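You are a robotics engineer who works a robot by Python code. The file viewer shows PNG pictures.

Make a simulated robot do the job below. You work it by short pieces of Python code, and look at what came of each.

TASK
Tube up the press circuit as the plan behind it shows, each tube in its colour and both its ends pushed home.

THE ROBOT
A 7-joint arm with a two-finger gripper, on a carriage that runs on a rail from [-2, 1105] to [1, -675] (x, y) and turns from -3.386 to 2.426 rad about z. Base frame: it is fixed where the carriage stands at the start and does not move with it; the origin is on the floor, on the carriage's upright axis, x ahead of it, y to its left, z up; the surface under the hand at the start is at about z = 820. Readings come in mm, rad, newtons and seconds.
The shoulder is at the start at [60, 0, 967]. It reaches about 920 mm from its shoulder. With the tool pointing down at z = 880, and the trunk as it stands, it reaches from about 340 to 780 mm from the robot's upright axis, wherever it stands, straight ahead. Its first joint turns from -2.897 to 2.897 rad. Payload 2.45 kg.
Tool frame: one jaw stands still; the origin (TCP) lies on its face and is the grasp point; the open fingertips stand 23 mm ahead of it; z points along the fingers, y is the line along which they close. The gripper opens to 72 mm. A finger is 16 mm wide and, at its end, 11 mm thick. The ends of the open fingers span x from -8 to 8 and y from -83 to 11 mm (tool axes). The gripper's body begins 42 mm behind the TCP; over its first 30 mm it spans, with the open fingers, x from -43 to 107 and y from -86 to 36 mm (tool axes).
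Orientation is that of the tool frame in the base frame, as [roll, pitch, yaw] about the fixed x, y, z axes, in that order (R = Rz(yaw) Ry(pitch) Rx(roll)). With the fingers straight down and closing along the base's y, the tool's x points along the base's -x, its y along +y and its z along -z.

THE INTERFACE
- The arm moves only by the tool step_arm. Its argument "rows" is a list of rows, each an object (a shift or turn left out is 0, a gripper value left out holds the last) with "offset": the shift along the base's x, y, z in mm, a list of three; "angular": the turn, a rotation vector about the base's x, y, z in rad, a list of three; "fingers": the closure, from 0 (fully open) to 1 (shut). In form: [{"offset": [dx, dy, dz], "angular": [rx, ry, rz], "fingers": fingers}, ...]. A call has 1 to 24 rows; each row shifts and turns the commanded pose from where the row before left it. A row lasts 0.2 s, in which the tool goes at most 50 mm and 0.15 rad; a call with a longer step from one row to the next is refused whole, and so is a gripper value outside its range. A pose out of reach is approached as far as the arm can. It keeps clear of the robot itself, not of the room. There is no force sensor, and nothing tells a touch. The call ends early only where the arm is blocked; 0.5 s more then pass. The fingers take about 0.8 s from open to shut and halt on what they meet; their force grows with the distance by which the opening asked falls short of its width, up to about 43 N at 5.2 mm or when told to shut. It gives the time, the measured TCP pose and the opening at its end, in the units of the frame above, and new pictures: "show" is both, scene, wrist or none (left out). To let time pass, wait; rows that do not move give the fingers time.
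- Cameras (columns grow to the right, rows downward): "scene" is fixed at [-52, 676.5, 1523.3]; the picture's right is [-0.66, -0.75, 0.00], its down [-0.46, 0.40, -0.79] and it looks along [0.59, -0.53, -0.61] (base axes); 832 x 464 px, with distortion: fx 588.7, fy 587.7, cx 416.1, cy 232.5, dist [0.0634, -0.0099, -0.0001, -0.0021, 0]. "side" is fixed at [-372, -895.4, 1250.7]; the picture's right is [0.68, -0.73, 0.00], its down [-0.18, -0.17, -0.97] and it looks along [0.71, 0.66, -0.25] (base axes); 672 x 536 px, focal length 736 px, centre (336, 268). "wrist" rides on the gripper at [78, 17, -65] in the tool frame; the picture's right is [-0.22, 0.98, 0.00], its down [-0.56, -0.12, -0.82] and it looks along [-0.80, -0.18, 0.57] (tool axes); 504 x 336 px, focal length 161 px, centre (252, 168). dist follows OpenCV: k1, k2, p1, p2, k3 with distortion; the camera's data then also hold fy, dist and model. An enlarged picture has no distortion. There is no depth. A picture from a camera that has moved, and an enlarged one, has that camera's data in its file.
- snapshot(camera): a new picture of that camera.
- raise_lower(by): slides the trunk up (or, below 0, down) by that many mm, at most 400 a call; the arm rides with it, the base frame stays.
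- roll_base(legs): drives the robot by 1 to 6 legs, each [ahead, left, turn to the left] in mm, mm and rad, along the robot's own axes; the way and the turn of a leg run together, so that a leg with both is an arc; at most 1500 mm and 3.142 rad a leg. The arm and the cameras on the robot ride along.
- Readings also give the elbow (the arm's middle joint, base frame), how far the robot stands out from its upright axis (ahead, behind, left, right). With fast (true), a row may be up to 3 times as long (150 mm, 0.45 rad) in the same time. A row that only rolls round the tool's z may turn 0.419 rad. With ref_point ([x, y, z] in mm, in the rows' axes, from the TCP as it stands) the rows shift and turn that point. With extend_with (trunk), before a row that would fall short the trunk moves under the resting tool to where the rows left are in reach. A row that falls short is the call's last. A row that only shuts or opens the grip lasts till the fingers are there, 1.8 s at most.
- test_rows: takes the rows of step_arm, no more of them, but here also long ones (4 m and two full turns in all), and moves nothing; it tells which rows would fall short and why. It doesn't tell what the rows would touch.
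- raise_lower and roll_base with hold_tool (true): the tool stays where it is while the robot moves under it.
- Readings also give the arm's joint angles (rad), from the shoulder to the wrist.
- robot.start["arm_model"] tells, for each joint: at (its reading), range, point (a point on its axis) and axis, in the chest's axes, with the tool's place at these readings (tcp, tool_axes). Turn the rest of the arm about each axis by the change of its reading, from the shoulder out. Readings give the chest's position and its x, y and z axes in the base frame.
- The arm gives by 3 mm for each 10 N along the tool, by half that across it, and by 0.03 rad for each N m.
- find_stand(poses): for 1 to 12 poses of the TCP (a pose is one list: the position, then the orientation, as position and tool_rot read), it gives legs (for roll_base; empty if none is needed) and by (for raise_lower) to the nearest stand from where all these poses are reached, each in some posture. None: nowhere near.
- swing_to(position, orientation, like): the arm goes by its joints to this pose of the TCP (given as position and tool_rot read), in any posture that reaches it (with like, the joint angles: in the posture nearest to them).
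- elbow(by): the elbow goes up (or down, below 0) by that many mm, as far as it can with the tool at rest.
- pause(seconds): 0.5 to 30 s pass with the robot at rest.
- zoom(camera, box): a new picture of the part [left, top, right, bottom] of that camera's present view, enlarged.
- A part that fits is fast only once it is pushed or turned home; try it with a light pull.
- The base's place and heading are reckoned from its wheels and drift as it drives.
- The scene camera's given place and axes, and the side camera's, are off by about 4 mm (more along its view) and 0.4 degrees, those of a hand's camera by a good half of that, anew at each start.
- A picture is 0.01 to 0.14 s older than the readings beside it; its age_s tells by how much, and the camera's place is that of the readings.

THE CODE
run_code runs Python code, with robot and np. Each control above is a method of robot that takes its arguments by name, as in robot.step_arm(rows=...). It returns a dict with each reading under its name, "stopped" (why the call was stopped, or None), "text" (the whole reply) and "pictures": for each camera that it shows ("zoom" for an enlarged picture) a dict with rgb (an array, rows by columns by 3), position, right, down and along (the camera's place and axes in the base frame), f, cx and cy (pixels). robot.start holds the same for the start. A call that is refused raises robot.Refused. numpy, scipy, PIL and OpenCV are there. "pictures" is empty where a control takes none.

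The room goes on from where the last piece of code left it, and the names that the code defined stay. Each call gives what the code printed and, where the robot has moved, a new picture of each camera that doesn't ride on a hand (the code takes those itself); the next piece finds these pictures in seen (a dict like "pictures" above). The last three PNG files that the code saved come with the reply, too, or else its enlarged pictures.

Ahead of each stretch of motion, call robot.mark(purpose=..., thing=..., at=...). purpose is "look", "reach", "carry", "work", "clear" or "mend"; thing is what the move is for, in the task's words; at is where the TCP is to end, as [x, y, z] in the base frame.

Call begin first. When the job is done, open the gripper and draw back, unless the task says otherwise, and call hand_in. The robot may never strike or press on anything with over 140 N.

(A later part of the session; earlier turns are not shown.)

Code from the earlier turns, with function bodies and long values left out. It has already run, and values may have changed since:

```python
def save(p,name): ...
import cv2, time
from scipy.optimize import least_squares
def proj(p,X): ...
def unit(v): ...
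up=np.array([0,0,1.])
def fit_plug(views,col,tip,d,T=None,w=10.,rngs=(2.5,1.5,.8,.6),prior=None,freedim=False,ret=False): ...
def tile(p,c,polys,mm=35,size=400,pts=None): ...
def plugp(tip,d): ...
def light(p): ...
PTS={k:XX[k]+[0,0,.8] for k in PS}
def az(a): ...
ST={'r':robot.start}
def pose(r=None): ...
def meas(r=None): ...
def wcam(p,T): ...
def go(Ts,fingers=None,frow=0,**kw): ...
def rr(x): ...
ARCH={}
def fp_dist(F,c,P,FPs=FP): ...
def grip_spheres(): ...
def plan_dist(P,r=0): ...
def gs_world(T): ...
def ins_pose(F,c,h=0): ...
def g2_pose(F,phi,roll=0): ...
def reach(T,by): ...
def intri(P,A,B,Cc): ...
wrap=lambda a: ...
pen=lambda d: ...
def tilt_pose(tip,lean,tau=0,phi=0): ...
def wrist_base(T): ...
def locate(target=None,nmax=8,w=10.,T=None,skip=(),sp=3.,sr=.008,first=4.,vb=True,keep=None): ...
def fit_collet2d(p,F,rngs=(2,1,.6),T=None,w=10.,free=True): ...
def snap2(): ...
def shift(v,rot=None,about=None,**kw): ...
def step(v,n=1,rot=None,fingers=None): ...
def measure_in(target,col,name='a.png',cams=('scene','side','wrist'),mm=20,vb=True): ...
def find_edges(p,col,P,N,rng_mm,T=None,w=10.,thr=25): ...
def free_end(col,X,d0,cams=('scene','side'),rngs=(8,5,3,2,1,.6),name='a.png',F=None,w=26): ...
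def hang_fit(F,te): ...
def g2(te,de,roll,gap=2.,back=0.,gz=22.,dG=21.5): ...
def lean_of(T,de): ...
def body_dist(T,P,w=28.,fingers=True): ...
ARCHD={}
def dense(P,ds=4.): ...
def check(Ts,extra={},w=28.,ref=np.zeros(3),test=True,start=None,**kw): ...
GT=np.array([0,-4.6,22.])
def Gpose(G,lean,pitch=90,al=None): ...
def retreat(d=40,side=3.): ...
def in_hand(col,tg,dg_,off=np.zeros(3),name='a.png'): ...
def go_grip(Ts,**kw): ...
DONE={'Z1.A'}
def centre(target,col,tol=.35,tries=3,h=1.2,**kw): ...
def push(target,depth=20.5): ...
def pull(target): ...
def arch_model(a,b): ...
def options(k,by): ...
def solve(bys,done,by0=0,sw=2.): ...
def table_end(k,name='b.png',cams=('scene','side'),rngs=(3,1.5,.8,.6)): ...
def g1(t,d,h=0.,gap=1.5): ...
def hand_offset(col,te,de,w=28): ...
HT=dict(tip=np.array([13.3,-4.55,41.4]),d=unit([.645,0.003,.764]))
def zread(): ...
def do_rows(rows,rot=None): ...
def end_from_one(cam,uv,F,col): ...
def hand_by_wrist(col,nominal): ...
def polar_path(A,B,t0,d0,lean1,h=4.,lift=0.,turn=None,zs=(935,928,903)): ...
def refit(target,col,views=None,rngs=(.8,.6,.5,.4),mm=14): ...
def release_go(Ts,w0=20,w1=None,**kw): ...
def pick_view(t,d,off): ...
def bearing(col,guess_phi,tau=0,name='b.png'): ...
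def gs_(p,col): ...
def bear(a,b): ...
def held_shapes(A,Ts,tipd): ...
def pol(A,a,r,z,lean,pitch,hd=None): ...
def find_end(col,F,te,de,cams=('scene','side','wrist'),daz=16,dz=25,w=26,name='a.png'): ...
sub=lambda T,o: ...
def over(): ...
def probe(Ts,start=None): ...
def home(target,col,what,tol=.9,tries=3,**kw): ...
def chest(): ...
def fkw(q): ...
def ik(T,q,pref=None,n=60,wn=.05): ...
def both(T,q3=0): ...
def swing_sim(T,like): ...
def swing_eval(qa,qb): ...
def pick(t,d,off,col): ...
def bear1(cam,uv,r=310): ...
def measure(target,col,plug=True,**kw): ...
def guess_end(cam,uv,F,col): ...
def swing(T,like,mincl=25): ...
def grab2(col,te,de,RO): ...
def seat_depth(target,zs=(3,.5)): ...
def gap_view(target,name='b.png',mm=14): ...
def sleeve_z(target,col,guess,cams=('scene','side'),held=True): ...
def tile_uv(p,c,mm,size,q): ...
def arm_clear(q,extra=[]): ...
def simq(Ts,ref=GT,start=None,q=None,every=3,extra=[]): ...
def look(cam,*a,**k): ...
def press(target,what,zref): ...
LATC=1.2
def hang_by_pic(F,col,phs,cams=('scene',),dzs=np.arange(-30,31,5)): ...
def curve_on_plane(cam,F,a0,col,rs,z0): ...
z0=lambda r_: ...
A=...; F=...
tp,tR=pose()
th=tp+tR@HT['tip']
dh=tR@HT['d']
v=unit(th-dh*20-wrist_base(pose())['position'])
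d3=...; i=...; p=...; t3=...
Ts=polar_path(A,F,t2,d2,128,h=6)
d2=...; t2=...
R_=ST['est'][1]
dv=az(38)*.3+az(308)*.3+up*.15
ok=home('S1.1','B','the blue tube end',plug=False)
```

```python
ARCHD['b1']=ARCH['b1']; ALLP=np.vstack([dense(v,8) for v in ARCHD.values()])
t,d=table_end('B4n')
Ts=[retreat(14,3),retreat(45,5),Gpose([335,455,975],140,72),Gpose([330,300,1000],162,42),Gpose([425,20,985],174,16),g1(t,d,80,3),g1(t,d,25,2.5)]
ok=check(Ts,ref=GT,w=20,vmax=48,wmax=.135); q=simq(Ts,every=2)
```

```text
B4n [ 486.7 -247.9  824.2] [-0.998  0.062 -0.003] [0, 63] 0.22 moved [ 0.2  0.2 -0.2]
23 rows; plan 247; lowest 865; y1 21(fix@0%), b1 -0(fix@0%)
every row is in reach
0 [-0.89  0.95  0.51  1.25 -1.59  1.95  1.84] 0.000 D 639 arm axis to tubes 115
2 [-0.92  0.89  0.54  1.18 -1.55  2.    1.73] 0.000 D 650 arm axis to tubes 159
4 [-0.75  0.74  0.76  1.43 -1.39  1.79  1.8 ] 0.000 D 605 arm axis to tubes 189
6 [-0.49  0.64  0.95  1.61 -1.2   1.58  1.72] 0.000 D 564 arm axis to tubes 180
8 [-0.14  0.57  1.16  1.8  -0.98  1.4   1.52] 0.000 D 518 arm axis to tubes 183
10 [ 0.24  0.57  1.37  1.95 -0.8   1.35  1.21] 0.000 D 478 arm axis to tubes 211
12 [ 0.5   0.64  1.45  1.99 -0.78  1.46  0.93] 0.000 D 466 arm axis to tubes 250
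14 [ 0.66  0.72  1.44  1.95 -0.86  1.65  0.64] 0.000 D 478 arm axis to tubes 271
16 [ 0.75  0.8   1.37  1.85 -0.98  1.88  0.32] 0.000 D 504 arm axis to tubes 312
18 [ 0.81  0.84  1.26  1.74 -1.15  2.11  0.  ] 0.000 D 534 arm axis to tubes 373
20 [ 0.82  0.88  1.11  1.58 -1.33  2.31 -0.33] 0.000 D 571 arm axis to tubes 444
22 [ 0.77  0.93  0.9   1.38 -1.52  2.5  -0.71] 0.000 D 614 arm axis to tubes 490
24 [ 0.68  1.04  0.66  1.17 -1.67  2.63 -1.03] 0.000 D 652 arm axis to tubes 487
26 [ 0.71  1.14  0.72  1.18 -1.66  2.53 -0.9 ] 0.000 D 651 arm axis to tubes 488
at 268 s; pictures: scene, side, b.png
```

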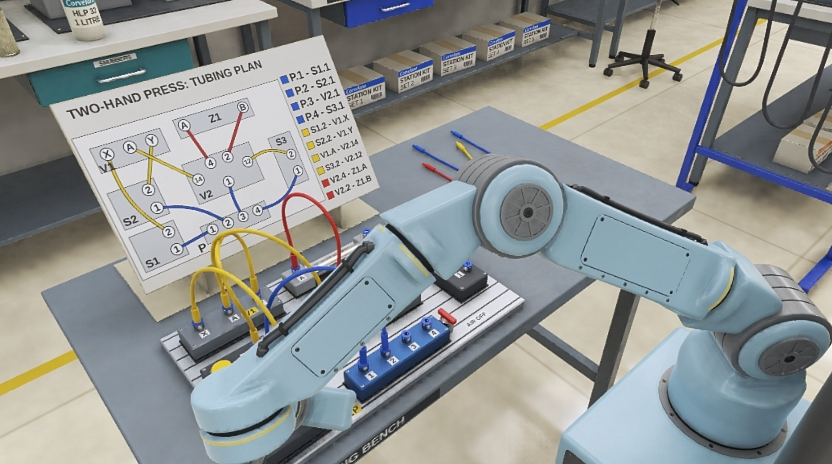

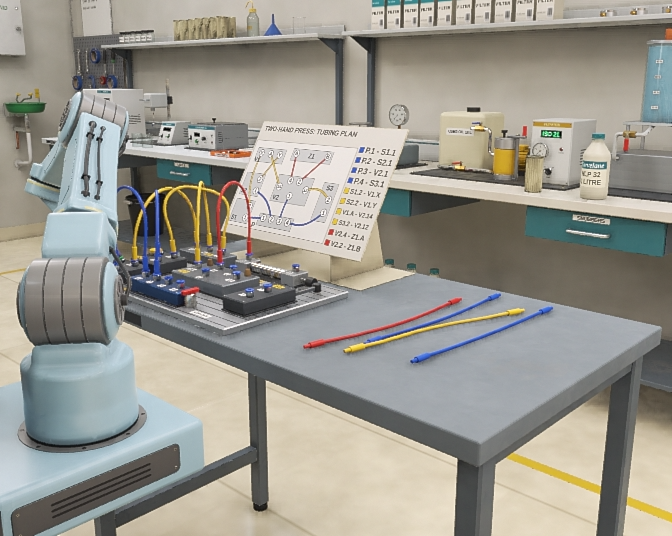

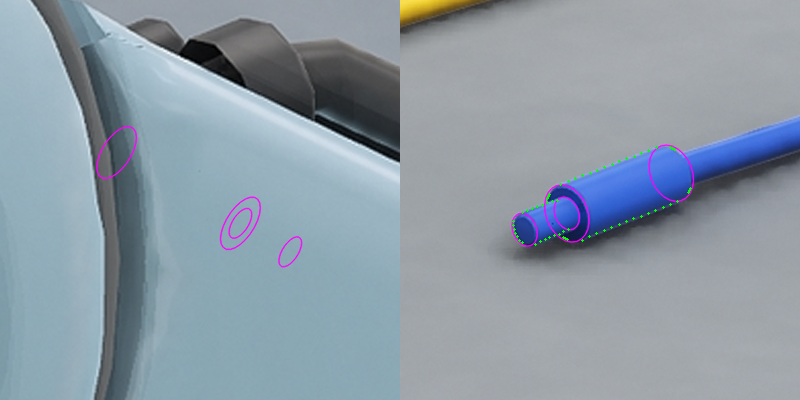

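```python
if ok:
    robot.mark(purpose='reach',thing='blue tube on the bench',at=g1(t,d)[0].round(0).tolist())
    r=release_go(Ts,20,ref=GT,vmax=48,wmax=.135)
    if not r['stopped']: t,d=table_end('B4n',None); off=hand_offset('B',t,d,20); pick_view(t,d,off)
```

```text
t 273.9 pos [ 525.1 -242.   864.2] w 20.0 q [0.7, 1.13, 0.69, 1.18, -1.62, 2.5, -0.89] err [-1.   0.8 -1.5] [ 0.002 -0.002 -0.003] 
B4n [ 486.4 -248.1  824.3] [-0.998  0.061 -0.001] [63, 63] 0.28 moved [-0.3 -0.2  0.2]
hand offset [ 2.33 -1.13 -1.24] [46] 0.3
at 274 s; pictures: scene, side, a.png
```

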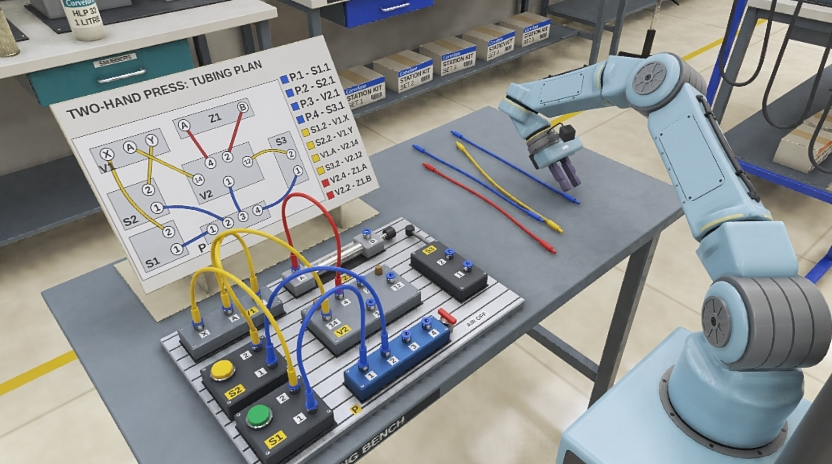

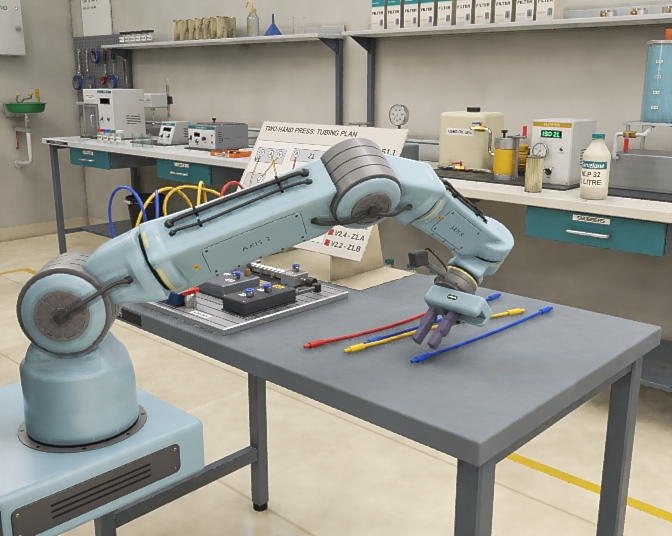

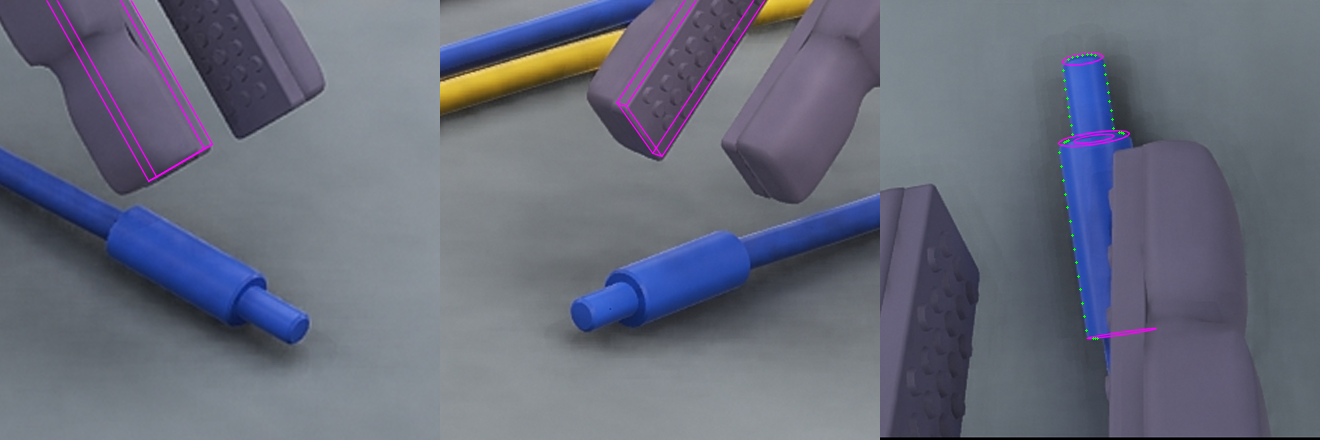

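```python
F=PTS['P.3']
for lean in(180,190,200,210):
    T=tilt_pose(F-11*up,lean); print(lean,{k:(round(body_dist(T,dense(v),20)[0]),body_dist(T,dense(v),20)[1]) for k,v in ARCHD.items() if k in('b2','b1')},both(T,.6)[:1])
t2,d2,ok=pick(t,d,off*[.85,1,.7],'B')
Ts=[tilt_pose([497,-249,880],177,77,-4),tilt_pose([510,-230,1005],179,62,-8),tilt_pose([492,-130,1060],183,50,-33),tilt_pose([455,40,1040],188,26,-32),tilt_pose([405,205,975],193,8,-30)]
if ok and check(Ts,w=9,ref=HT['tip'],vmax=45,wmax=.13):
    robot.mark(purpose='carry',thing='blue tube, first end, to P.3',at=tilt_pose(F,193)[0].round(0).tolist())
    go(Ts,ref=HT['tip'],vmax=45,wmax=.13)
```

```text
180 {'b2': (20, 'fix'), 'b1': (45, 'body')} [[-0.47, 0.5, 0.6, 2.28, -1.92, 0.97, 2.16]]
190 {'b2': (19, 'fix'), 'b1': (52, 'body')} [[-0.42, 0.48, 0.6, 2.33, -2.06, 0.85, 2.18]]
200 {'b2': (18, 'fix'), 'b1': (56, 'motor')} [[-0.37, 0.45, 0.6, 2.38, -2.23, 0.73, 2.22]]
210 {'b2': (18, 'fix'), 'b1': (58, 'fix')} [[-0.3, 0.44, 0.6, 2.41, -2.44, 0.62, 2.28]]
t 275.6 pos [ 523.1 -242.4  841.1] w 8.6 q [0.71, 1.17, 0.71, 1.2, -1.6, 2.44, -0.82] err [-0.7  0.5 -0.3] [ 0.    -0.004 -0.002] 
in hand [12.68 -4.65 40.5 ] [0.643 0.001 0.766] [38] 0.3
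18 rows; plan 293; lowest 841; 
every row is in reach
t 279.9 pos [ 391.5  204.9 1016.7] w 8.6 q [0.66, 0.06, 1.36, 2.36, -1.02, 0.34, 1.24] err [-1.4  1.8  0.8] [ 0.003 -0.002 -0.003]
at 280 s; pictures: scene, side, c.png
```

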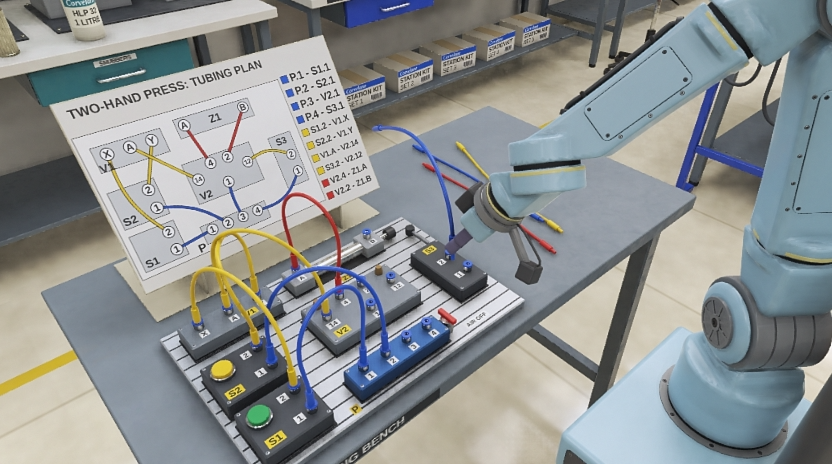

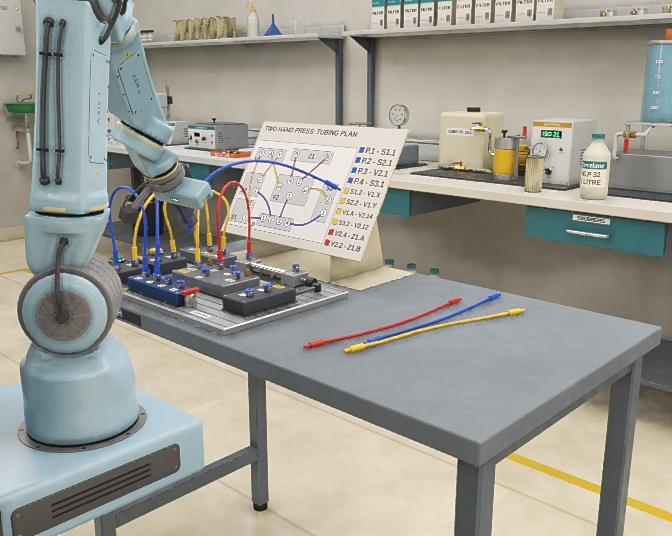

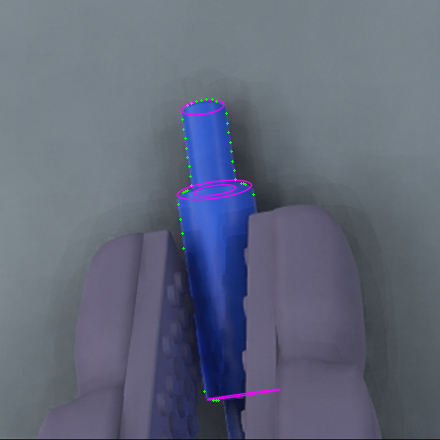

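```python
ph,X=bear((374,129),(341,190))
Tn=[tilt_pose(F+[-5,-18,48],190,2,-30),tilt_pose(F+[-1,-2,20],190),tilt_pose(F+[0,0,6],190)]
q=simq(Tn,ref=HT['tip'],every=1)
if -45<ph<-12 and check(Tn,w=9,ref=HT['tip'],vmax=34) and probe(Tn+[tilt_pose(F-[0,0,21],190)]):
    go(Tn,ref=HT['tip'],vmax=34); t2,d2=measure('P.3','B',rngs=(1.8,1.2,.8,.6))
```

```text
end [ 707.  109. 1033.] gap 0.1 bearing -18 r 317
0 [ 0.68  0.06  1.37  2.36 -1.    0.34  1.21] 0.000 D 357 arm axis to tubes 278
1 [ 0.4   0.13  1.18  2.35 -1.29  0.45  1.48] 0.000 D 359 arm axis to tubes 262
2 [ 0.14  0.25  1.07  2.34 -1.6   0.65  1.74] 0.000 D 364 arm axis to tubes 230
3 [-0.05  0.37  0.99  2.33 -1.8   0.84  1.88] 0.000 D 368 arm axis to tubes 202
4 [-0.17  0.48  0.92  2.31 -1.95  0.97  1.97] 0.000 D 371 arm axis to tubes 178
5 [-0.2   0.52  0.9   2.32 -2.02  1.    2.01] 0.000 D 369 arm axis to tubes 172
6 rows; plan 332; lowest 898; b2 19(fix@100%)
every row is in reach
every row is in reach
t 283.8 pos [390.7 293.2 921.2] w 8.6 q [-0.18, 0.54, 0.94, 2.32, -2.03, 1.03, 2.0] err [-1.5  0.8  0.6] [0.004 0.001 0.002] 
locate: shift [-0.34  0.48 -1.01] turn [0.002  0.0007 0.0026] sd [0.25 0.07 0.11] | P.3:1.6 P.2:0.6 P.4:0.5 S1.2:0.0 | out ['P.1', 'V2.1', 'V2.14', 'V2.12']
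tip - P.3: [-1.76  0.65  5.22] dir [-0.032 -0.    -0.999] {'n': [14, 32, 32], 'rms': 0.55, 'sd': [0.06, 0.05, 0.05, 0.0, 0.0]} 
  in hand [13.57 -4.36 39.43] [0.667 0.004 0.745] change [-1.4   0.04  0.25]
at 288 s; pictures: scene, side, a.png
```

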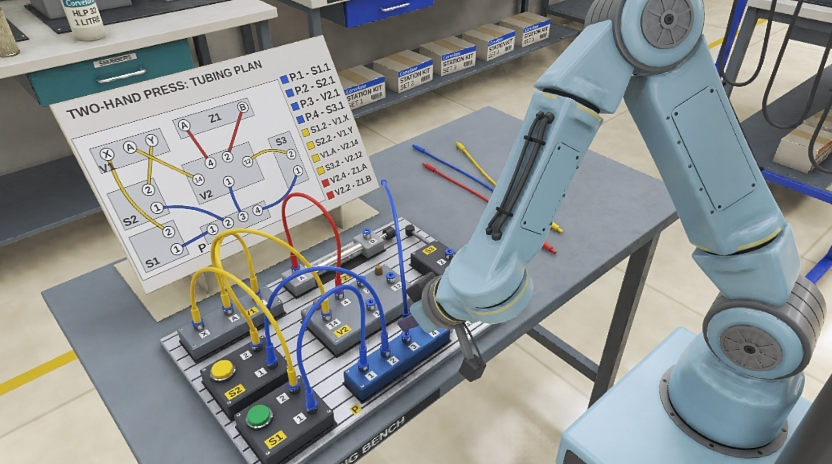

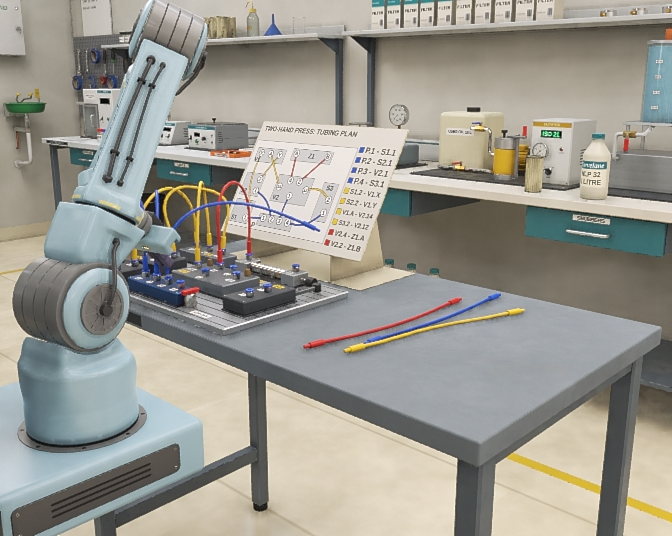

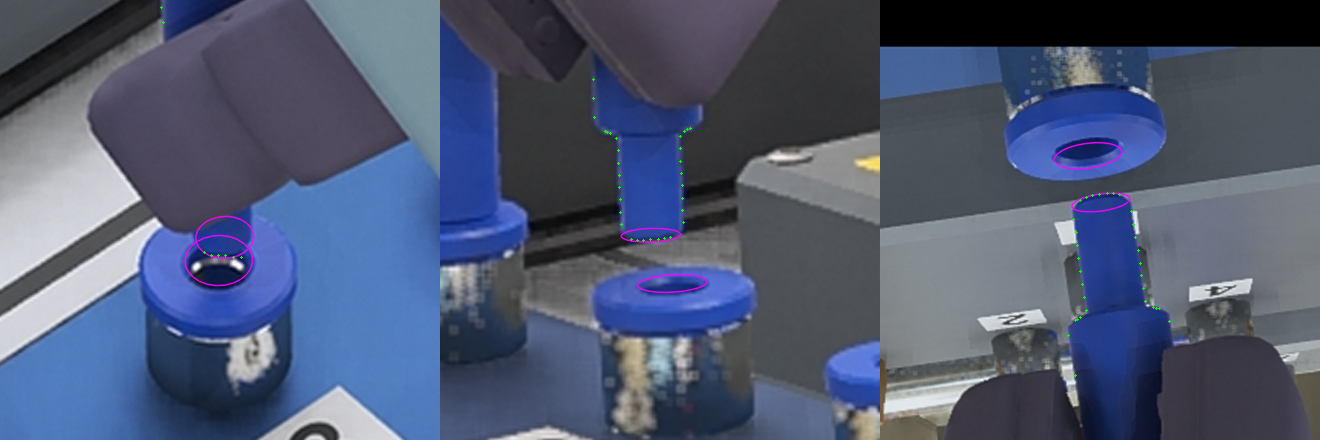

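```python
ok=home('P.3','B','the blue tube end',plug=False); print(ok); ST.pop('est',None)
```

```text
t 288.4 pos [392.1 292.8 915.1] w 8.6 q [-0.18, 0.55, 0.93, 2.33, -2.05, 1.03, 2.01] err [-1.5  0.9 -1.5] [0.004 0.002 0.002] 
locate: shift [-0.87  0.13 -1.1 ] turn [0.0046 0.0004 0.0026] sd [0.08 0.05 0.05] | P.3:0.4 P.2:0.8 P.4:0.9 S1.2:0.3 V2.12:0.3 | out ['P.1', 'V2.1', 'V2.14']
tip - P.3: [-0.94 -0.09  1.21] dir [-0.032  0.002 -0.999]
t 289.0 pos [393.6 293.  916. ] w 8.6 q [-0.18, 0.55, 0.93, 2.32, -2.05, 1.03, 2.01] err [-0.5  1.  -0.6] [0.004 0.002 0.002] 
locate: shift [-0.3   0.9  -1.41] turn [0.0042 0.0018 0.0035] sd [0.07 0.04 0.05] | P.3:0.3 P.2:0.6 P.4:1.2 P.1:2.6 S1.2:1.0 V2.12:0.4 | out ['V2.1', 'V2.14']
tip - P.3: [0.14 0.73 0.88] dir [-0.033  0.002 -0.999]
base -0.80
t 289.7 pos [392.9 292.4 912.4] w 8.6 q [-0.19, 0.56, 0.92, 2.33, -2.06, 1.04, 2.02] err [-1.2  0.9  1.1] [0.006 0.002 0.004] 
seated: by readings 2.2, by picture 2.6 (n 30, side -0.04)
t 290.5 pos [392.  291.7 903. ] w 8.6 q [-0.21, 0.58, 0.9, 2.34, -2.12, 1.07, 2.06] err [-3.2 -0.   7.7] [ 0.005 -0.013  0.005] 
depth by readings 12.2, push lag 8.3
t 292.4 pos [392.9 291.7 904.7] w 8.6 q [-0.19, 0.57, 0.92, 2.33, -2.07, 1.03, 2.03] err [-1.2  0.2 -4.4] [0.002 0.017 0.003] 
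under the pull: rose 1.7, lag 3.8 HOLDS
True
at 292 s; pictures: scene, side, a.png, b.png
```

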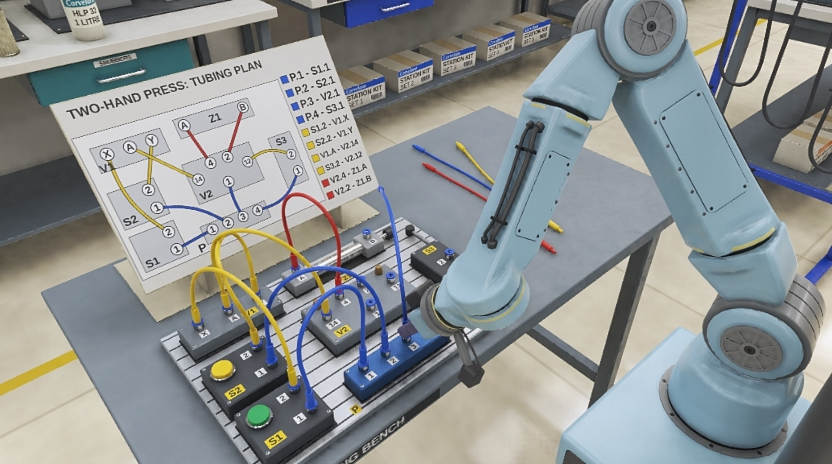

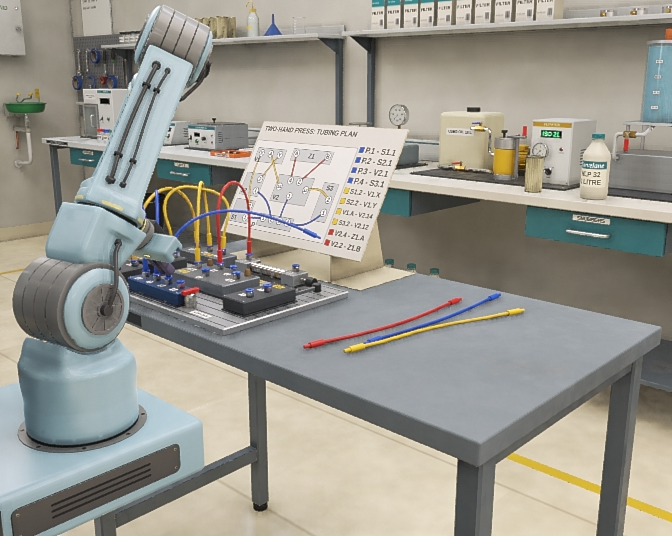

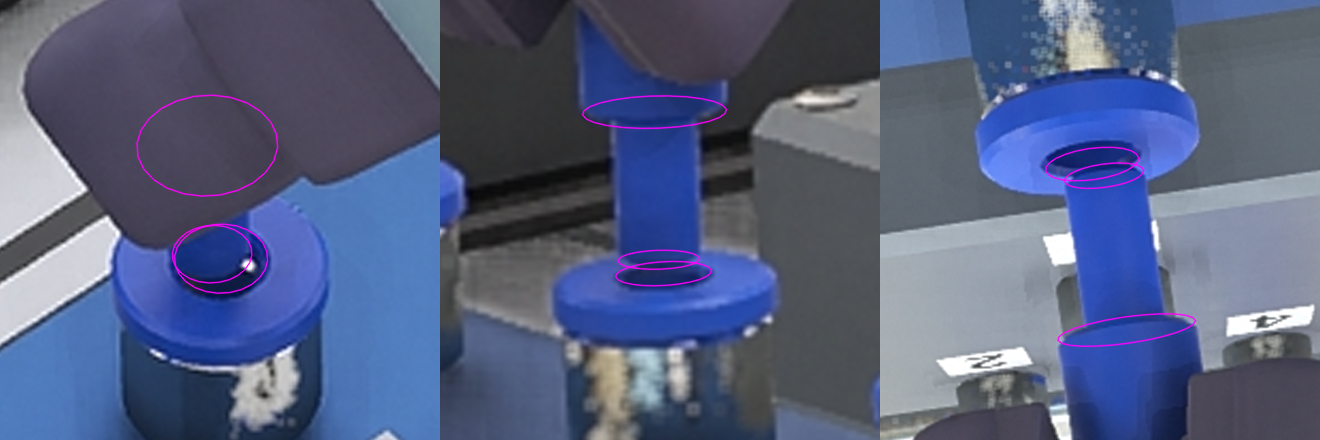

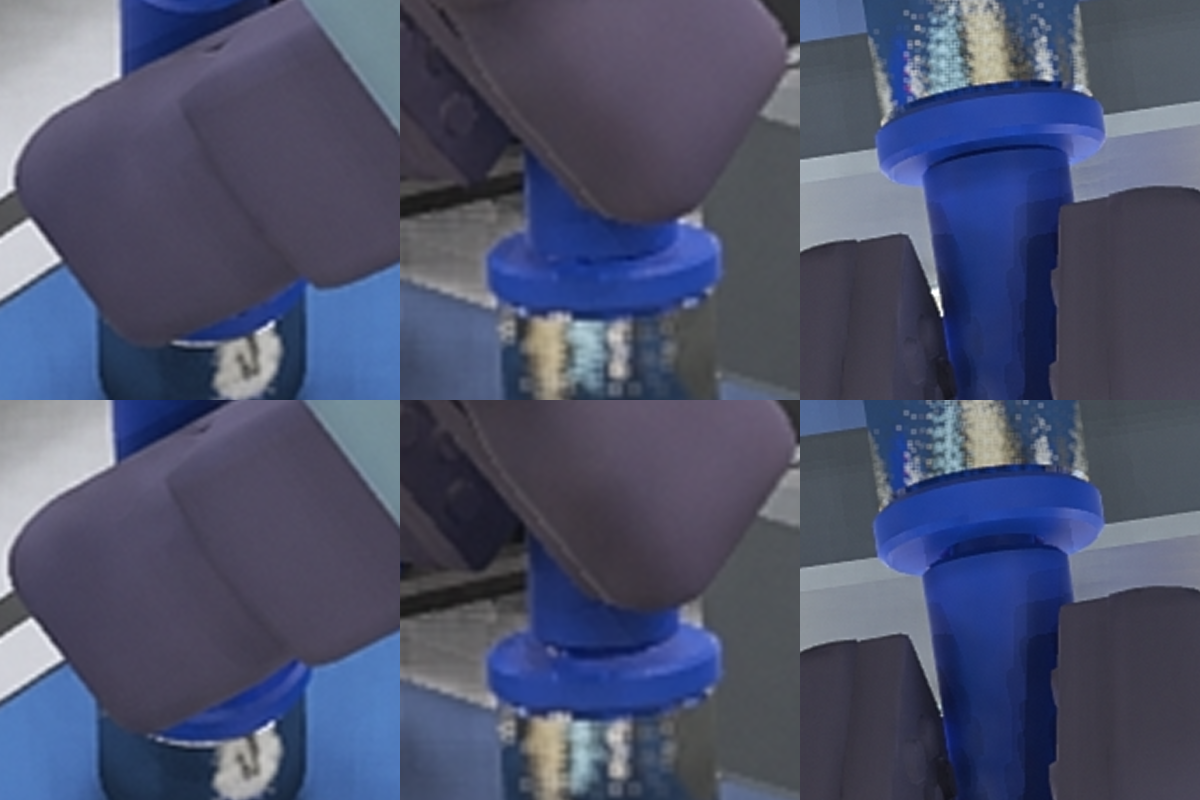

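```python
ST['est']=pose(); im=gap_view('P.3',None)
do_rows([dict(offset=[0,0,-3.6])]); z3=zread(); im2=gap_view('P.3',None); print(z3-ST['z1'],'lag',pose()[0][2]+ST['base']-z3)
save(np.vstack([im,im2]),'b.png'); ST.pop('est',None)
```

```text
t 292.7 pos [392.7 291.7 904.8] w 8.6 q [-0.2, 0.57, 0.91, 2.33, -2.08, 1.04, 2.04] err [-1.4  0.2 -0.7] [0.004 0.01  0.003] 
2.2063293969454207 lag -0.31268770277279145
at 293 s; pictures: scene, side, b.png
```

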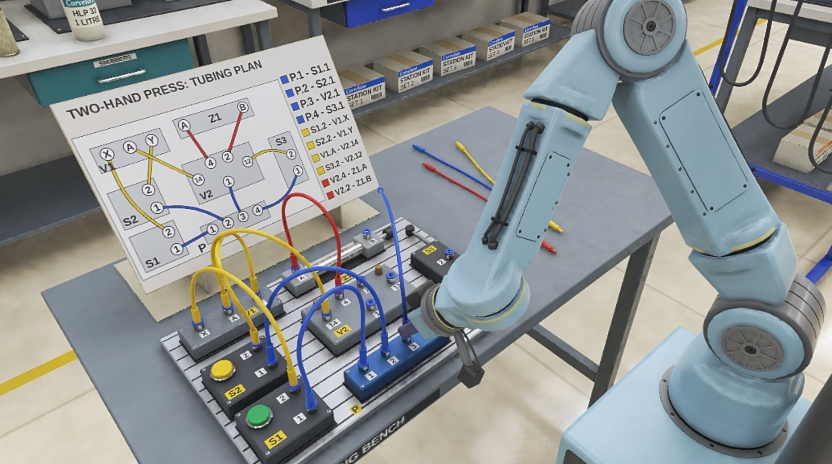

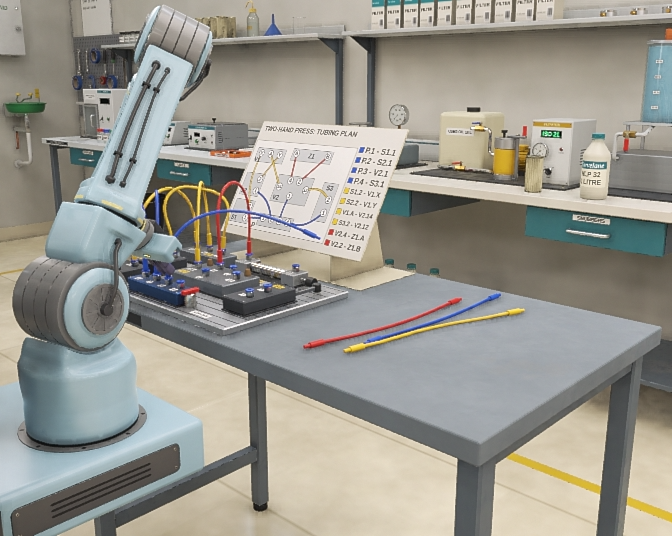

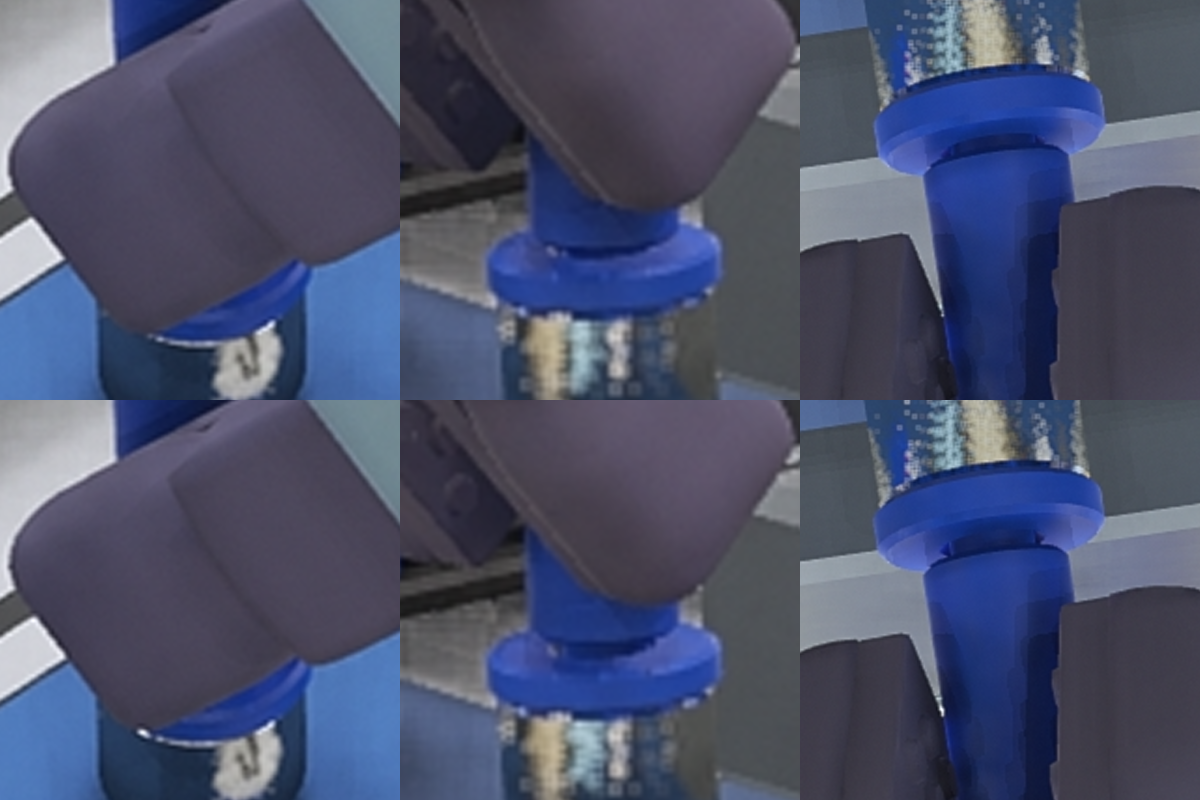

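```python
DONE.discard('P.3')
def gaps(ns,cams=('wrist','side'),size=280,name='a.png',mm=10):
    R_=[]
    for cam in cams:
        L_=[]
        for n_ in ns:
            p=look(cam,PTS[n_]+[0,0,2],12,pose()) if cam=='wrist' else look(cam,PTS[n_]+[0,0,2],12)
            if p is None: im=np.zeros((size,size,3),np.uint8)
            else:
                im=tile(p,PTS[n_]+[0,0,1],[],mm,size)
                if p['down'][2]>0: im=im[::-1,::-1].copy()
                v=PTS[n_]-p['position']; cv2.putText(im,'%s e%.0f d%.0f'%(n_,np.degrees(np.arcsin(-unit(v)[2])),np.linalg.norm(v)),(3,16),0,.5,(255,255,255),1)
            L_.append(im)
        R_.append(np.hstack(L_))
    im=np.vstack(R_)
    if name: save(im,name)
    return im
gaps(['P.3','P.2','P.1','S1.1','S1.2','S2.1']); gaps(['S2.2','V1.X','V1.A','V1.Y','V2.14','V2.4'],name='b.png');
```

```text
at 293 s; pictures: a.png, b.png
```

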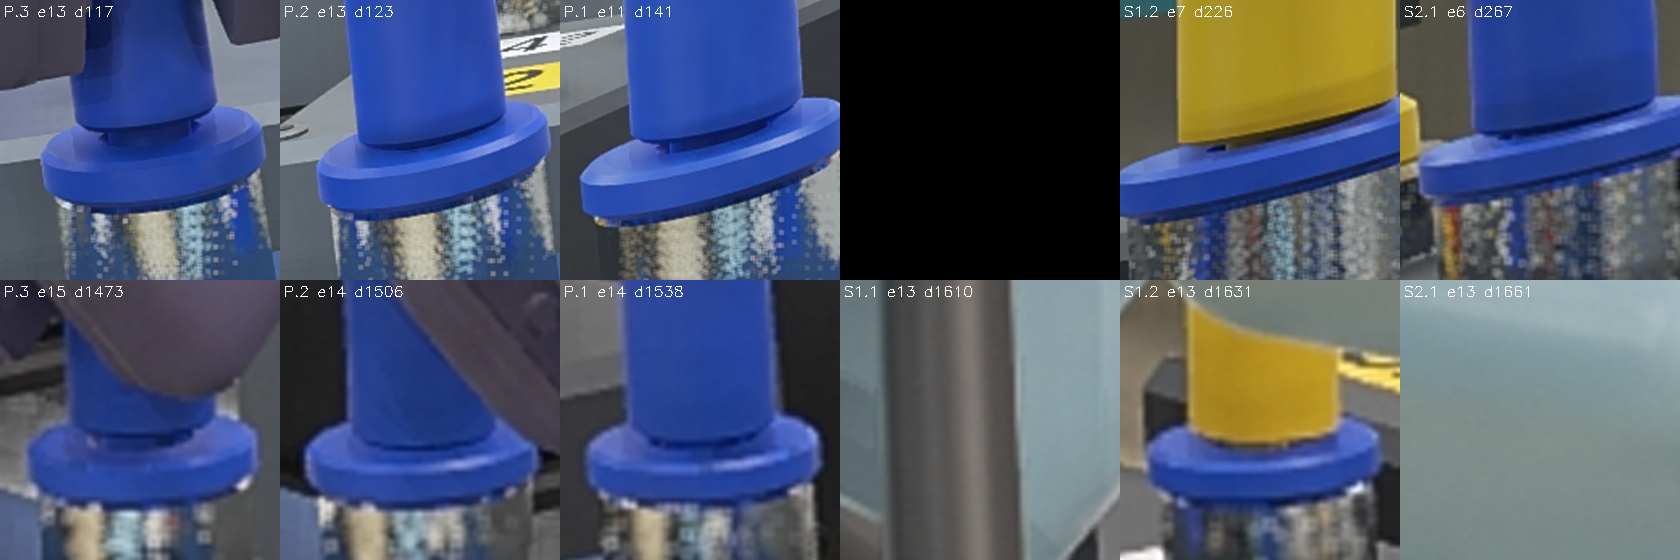

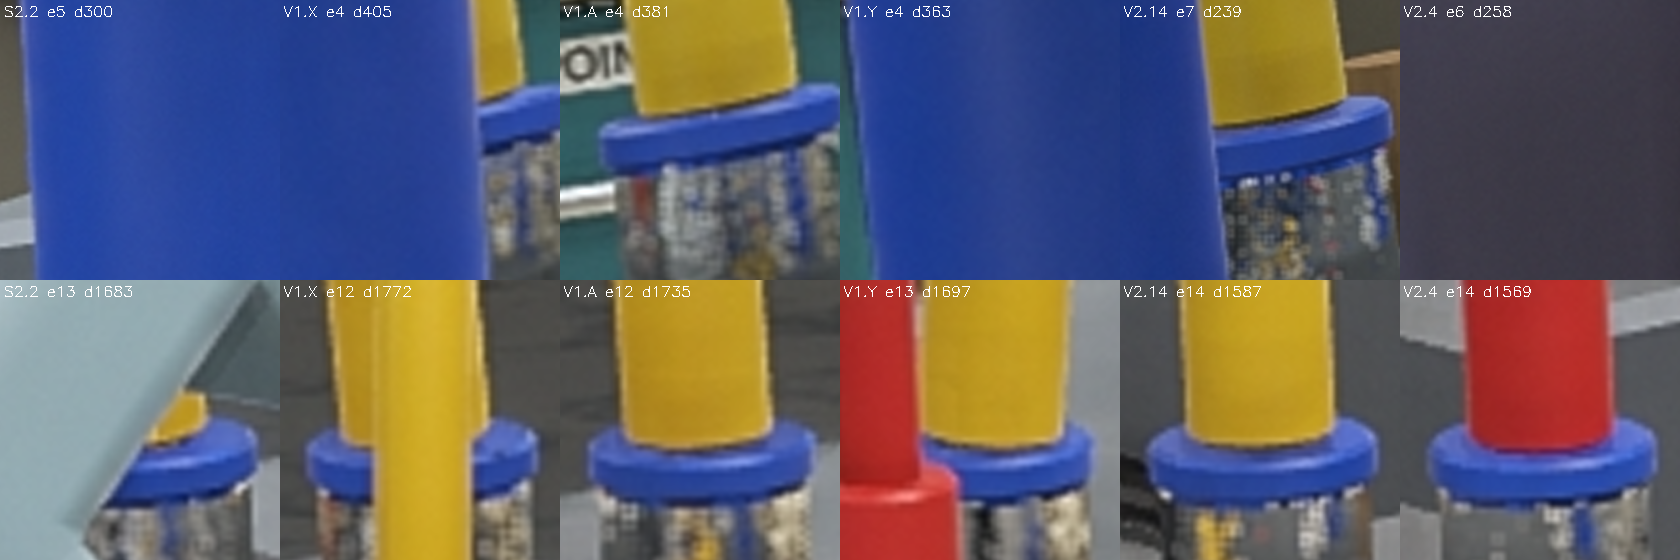

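```python
def gap_mm(target,T0):
    """height of the hand over its place at home, from the collar as the wrist camera sees it"""
    F=PTS[target]; best=None; R=T0[1]; p=look('wrist',F,22,T0)
    for z in(0,2,4,6):
        T=(T0[0]+z*up,R); uv,i=fit_collet2d(wcam(p,T),F,(1.5,1,.6),T,9)
        if best is None or (i['n'],-i['rms'])>best[0]:
            s=least_squares(lambda x:proj(wcam(light(p),(T[0]+up*x[0]+R[:,1]*x[1],R)),F)[0]-uv,[0,0]); best=((i['n'],-i['rms']),z+s.x[0],s.x[1])
    return best
F=PTS['P.3']; zhome=pose()[0][2]-.2; T0=(F-10.8*up-pose()[1]@HT['tip'],pose()[1])
robot.mark(purpose='mend',thing='blue tube end: lift it clear of P.3 and bring it back',at=(pose()[0]+[0,0,16]).round(0).tolist())
ims=[gaps(['P.3'],name=None,mm=12)]; print(gap_mm('P.3',T0))
for dz in(5.8,3.):
    do_rows([dict(offset=[0,0,dz]),dict(),dict()]); print('commanded over home %.1f'%(pose()[0][2]-zhome),'read-cmd %.1f'%(zread()-pose()[0][2]),gap_mm('P.3',T0)); ims.append(gaps(['P.3'],name=None,mm=12))
save(np.hstack(ims),'b.png')
```

```text
((21, -0.43), np.float64(0.3492182199204982), np.float64(-0.009288945265475102))
t 293.5 pos [392.8 293.1 906.2] w 8.6 q [-0.19, 0.56, 0.92, 2.33, -2.07, 1.03, 2.03] err [-1.3  1.6 -5.1] [0.005 0.012 0.005] 
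commanded over home 6.0 read-cmd -4.6 ((29, -0.76), np.float64(2.5417155383253958), np.float64(-0.030936133212048945))
t 294.5 pos [394.5 292.9 915. ] w 8.6 q [-0.19, 0.55, 0.92, 2.33, -2.06, 1.04, 2.02] err [0.4 1.4 0.7] [ 0.003 -0.004  0.   ] 
commanded over home 9.0 read-cmd 0.3 ((4, -0.91), np.float64(2.6725368005103762), np.float64(1.8803987395714399))
at 294 s; pictures: scene, side, b.png
```

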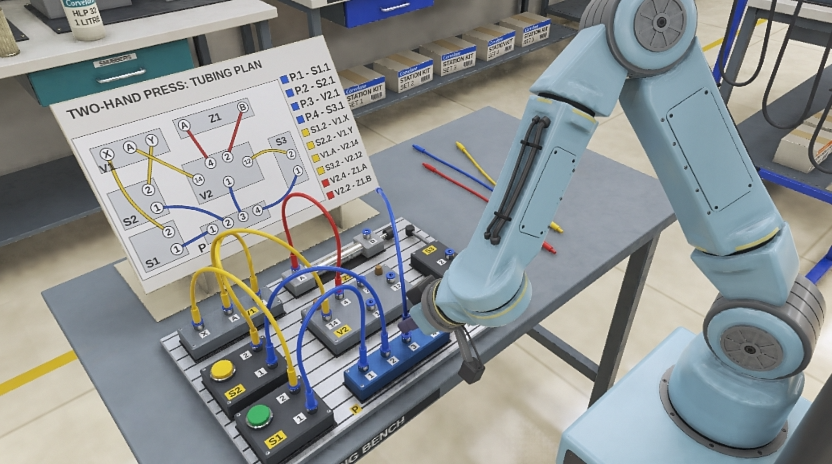

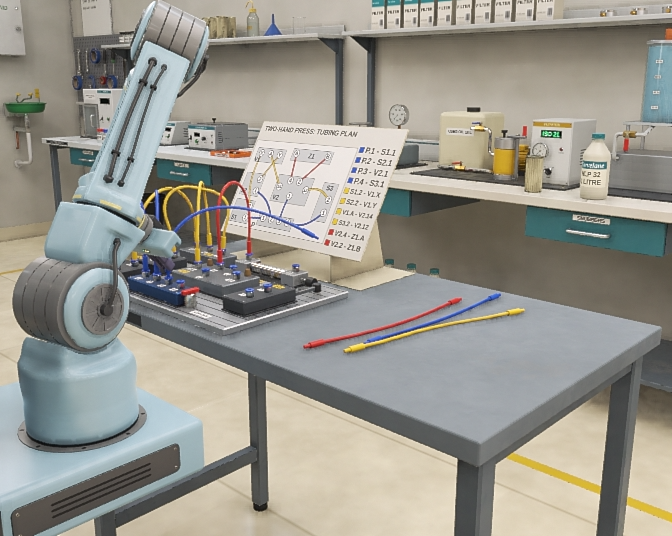

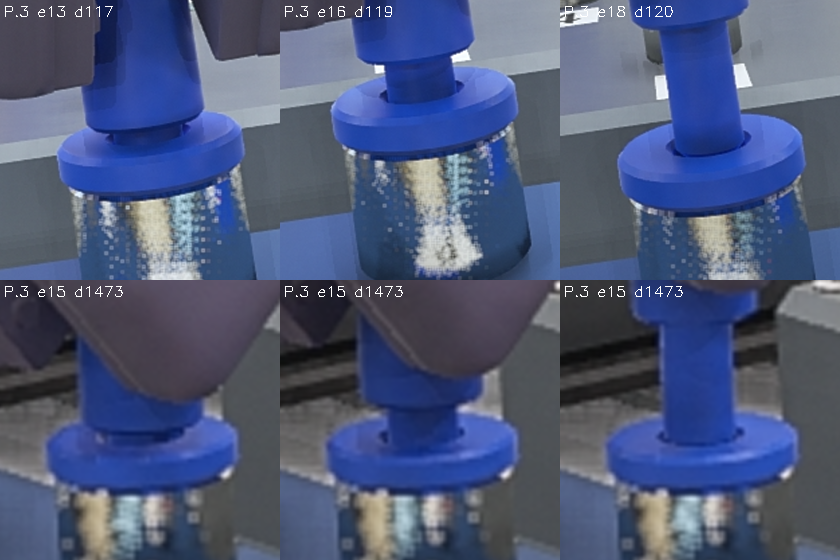

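```python
EXTRA=-1.5; LAG=1.7
def press(target,what,zref):
    u=unit(pose()[1][:,2]*[1,1,0])*LATC
    r=do_rows([dict(offset=((u-up*(16+EXTRA))*f).round(3).tolist()) for f in(.4,.35,.25)]+[dict()]); z1=zread(); got=zref-z1; lag=z1-pose()[0][2]-ST['base']; print('depth by readings %.1f, push lag %.1f'%(got,lag)); im=gap_view(target)
    if r['stopped'] or got<9.3: print('NOT HOME'); return False
    robot.mark(purpose='work',thing='light pull on %s in %s'%(what,target),at=meas()[0].round(0).tolist())
    rise=.5*lag+.5*(20.5+EXTRA-11.3)+LAG
    do_rows([dict(offset=(-u+up*rise*.7).round(3).tolist()),dict(offset=[0,0,round(rise*.3,3)]),dict(),dict()]); z2=zread(); im2=gap_view(target,None); save(np.vstack([im,im2]) if im.shape==im2.shape else im2,'b.png')
    held=z2-z1<1.4; print('under the pull: rose %.1f, lag %.1f'%(z2-z1,pose()[0][2]+ST['base']-z2),'HOLDS' if held else 'FREE?'); ST['z1']=z1
    if held: DONE.add(target)
    return held
HT['tip']=HT['tip']-HT['d']*1.2
d2=pose()[1]@HT['d']; rot=np.cross(d2,-up)*.8; T=shift(np.array([0,0,6.]),rot); print(T[0]-pose()[0])
do_rows([dict(offset=[0,0,3.]),dict(offset=(T[0]-pose()[0]-[0,0,3.]).round(3).tolist(),angular=rot.round(5).tolist())],rot); ST.pop('est',None)
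t2,d2=measure('P.3','B',rngs=(1.8,1.2,.8,.6))
```

```text
[-0.9436667  -0.07008171  5.60060012]
t 295.2 pos [391.9 291.7 920. ] w 8.6 q [-0.19, 0.53, 0.92, 2.33, -2.07, 1.05, 2.03] err [-1.2  0.2  0.1] [0.004 0.002 0.005] 
locate: shift [-0.95  0.29 -1.  ] turn [0.0025 0.0013 0.0031] sd [0.08 0.05 0.05] | P.3:0.2 P.2:0.4 P.4:0.5 S1.2:0.2 V2.12:0.3 | out ['P.1', 'V2.1', 'V2.14']
tip - P.3: [-0.56 -0.45  4.82] dir [-0.008 -0.001 -1.   ] {'n': [10, 32, 26], 'rms': 0.5, 'sd': [0.06, 0.05, 0.04, 0.0, 0.0]} 
  in hand [13.65 -4.41 39.48] [0.667 0.002 0.745] change [-0.03 -0.06 -1.29]
at 296 s; pictures: scene, side, a.png
```

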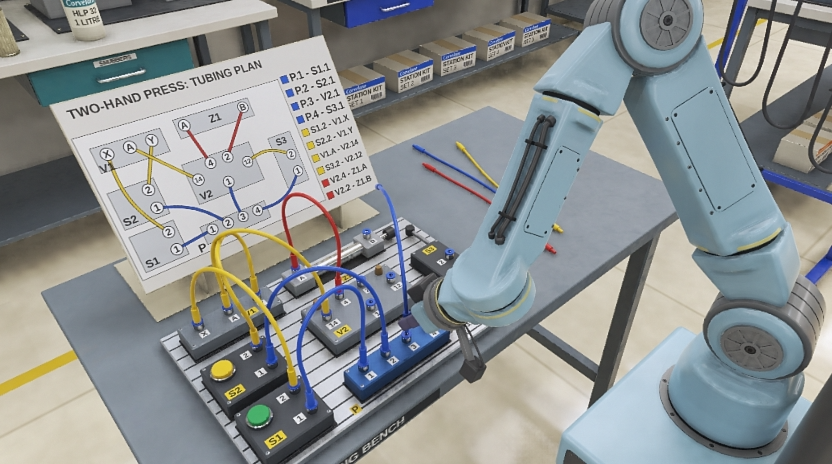

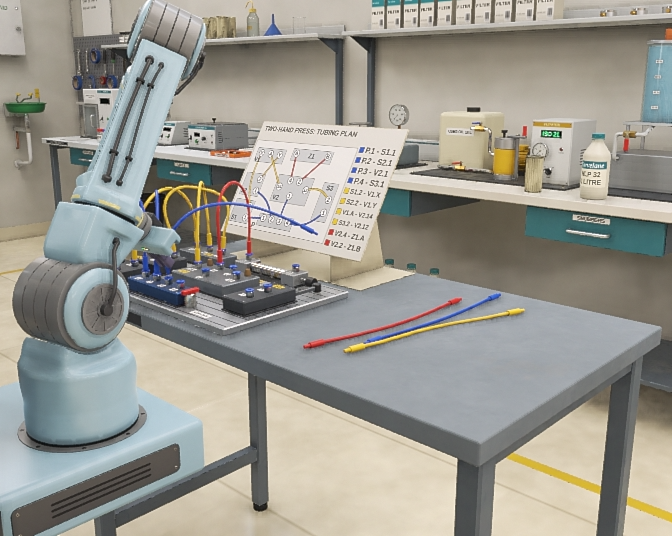

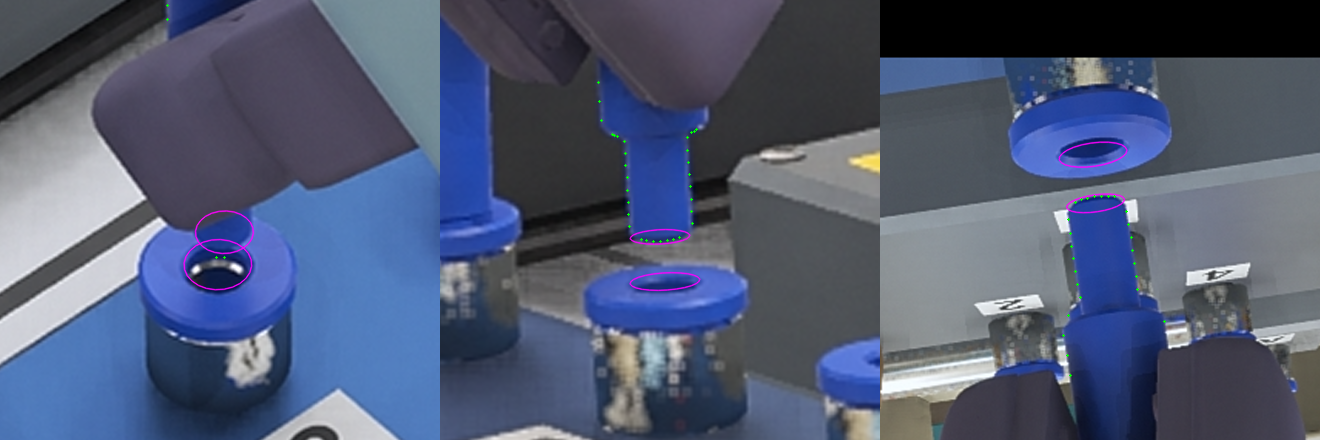

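```python
EXTRA=-1.; LAG=1.7
def press(target,what,zref):
    u=unit(pose()[1][:,2]*[1,1,0])*LATC
    r=do_rows([dict(offset=((u-up*(16+EXTRA))*f).round(3).tolist()) for f in(.4,.35,.25)]+[dict()]); z1=zread(); got=zref-z1; lag=z1-pose()[0][2]-ST['base']; print('depth by readings %.1f, push lag %.1f'%(got,lag)); im=gap_view(target)
    if r['stopped'] or got<9.3: print('NOT HOME'); return False
    robot.mark(purpose='work',thing='light pull on %s in %s'%(what,target),at=meas()[0].round(0).tolist())
    rise=20.5+EXTRA-10.8+LAG
    do_rows([dict(offset=(-u+up*rise*.7).round(3).tolist()),dict(offset=[0,0,round(rise*.3,3)]),dict(),dict()]); z2=zread(); im2=gap_view(target,None); save(np.vstack([im,im2]) if im.shape==im2.shape else im2,'b.png')
    held=z2-z1<1.4; print('under the pull: rose %.1f, lag %.1f'%(z2-z1,pose()[0][2]+ST['base']-z2),'HOLDS' if held else 'FREE?'); ST['z1']=z1
    if held: DONE.add(target)
    return held
ok=home('P.3','B','the blue tube end',plug=False); print(ok); ST.pop('est',None)
```

```text
t 296.7 pos [391.4 291.5 916.2] w 8.6 q [-0.2, 0.55, 0.92, 2.33, -2.08, 1.05, 2.04] err [-2.1 -0.2 -0.1] [0.005 0.002 0.003] 
locate: shift [-0.63  0.84 -0.74] turn [0.0044 0.0004 0.0031] sd [0.08 0.05 0.06] | P.3:0.3 P.4:1.3 P.1:3.1 S1.2:0.9 V2.12:0.6 | out ['P.2', 'V2.1', 'V2.14']
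tip - P.3: [0.13 0.45 1.58] dir [-0.007  0.001 -1.   ]
base -0.42
t 297.4 pos [391.2 292.2 910.7] w 8.6 q [-0.21, 0.56, 0.91, 2.34, -2.11, 1.07, 2.06] err [-2.2  0.7  0.4] [ 0.005 -0.003  0.006] 
seated: by readings 2.8, by picture 3.1 (n 28, side -0.09)
t 298.2 pos [390.5 291.  903.3] w 8.6 q [-0.23, 0.58, 0.89, 2.35, -2.16, 1.1, 2.09] err [-4.1 -0.7  8. ] [ 0.005 -0.016  0.003] 
depth by readings 11.2, push lag 8.3
t 299.3 pos [392.9 292.  903.4] w 8.6 q [-0.21, 0.58, 0.9, 2.34, -2.13, 1.07, 2.07] err [-0.5  0.5 -2.3] [0.005 0.005 0.005] 
under the pull: rose 0.0, lag 2.1 HOLDS
True
at 299 s; pictures: scene, side, a.png, b.png
```

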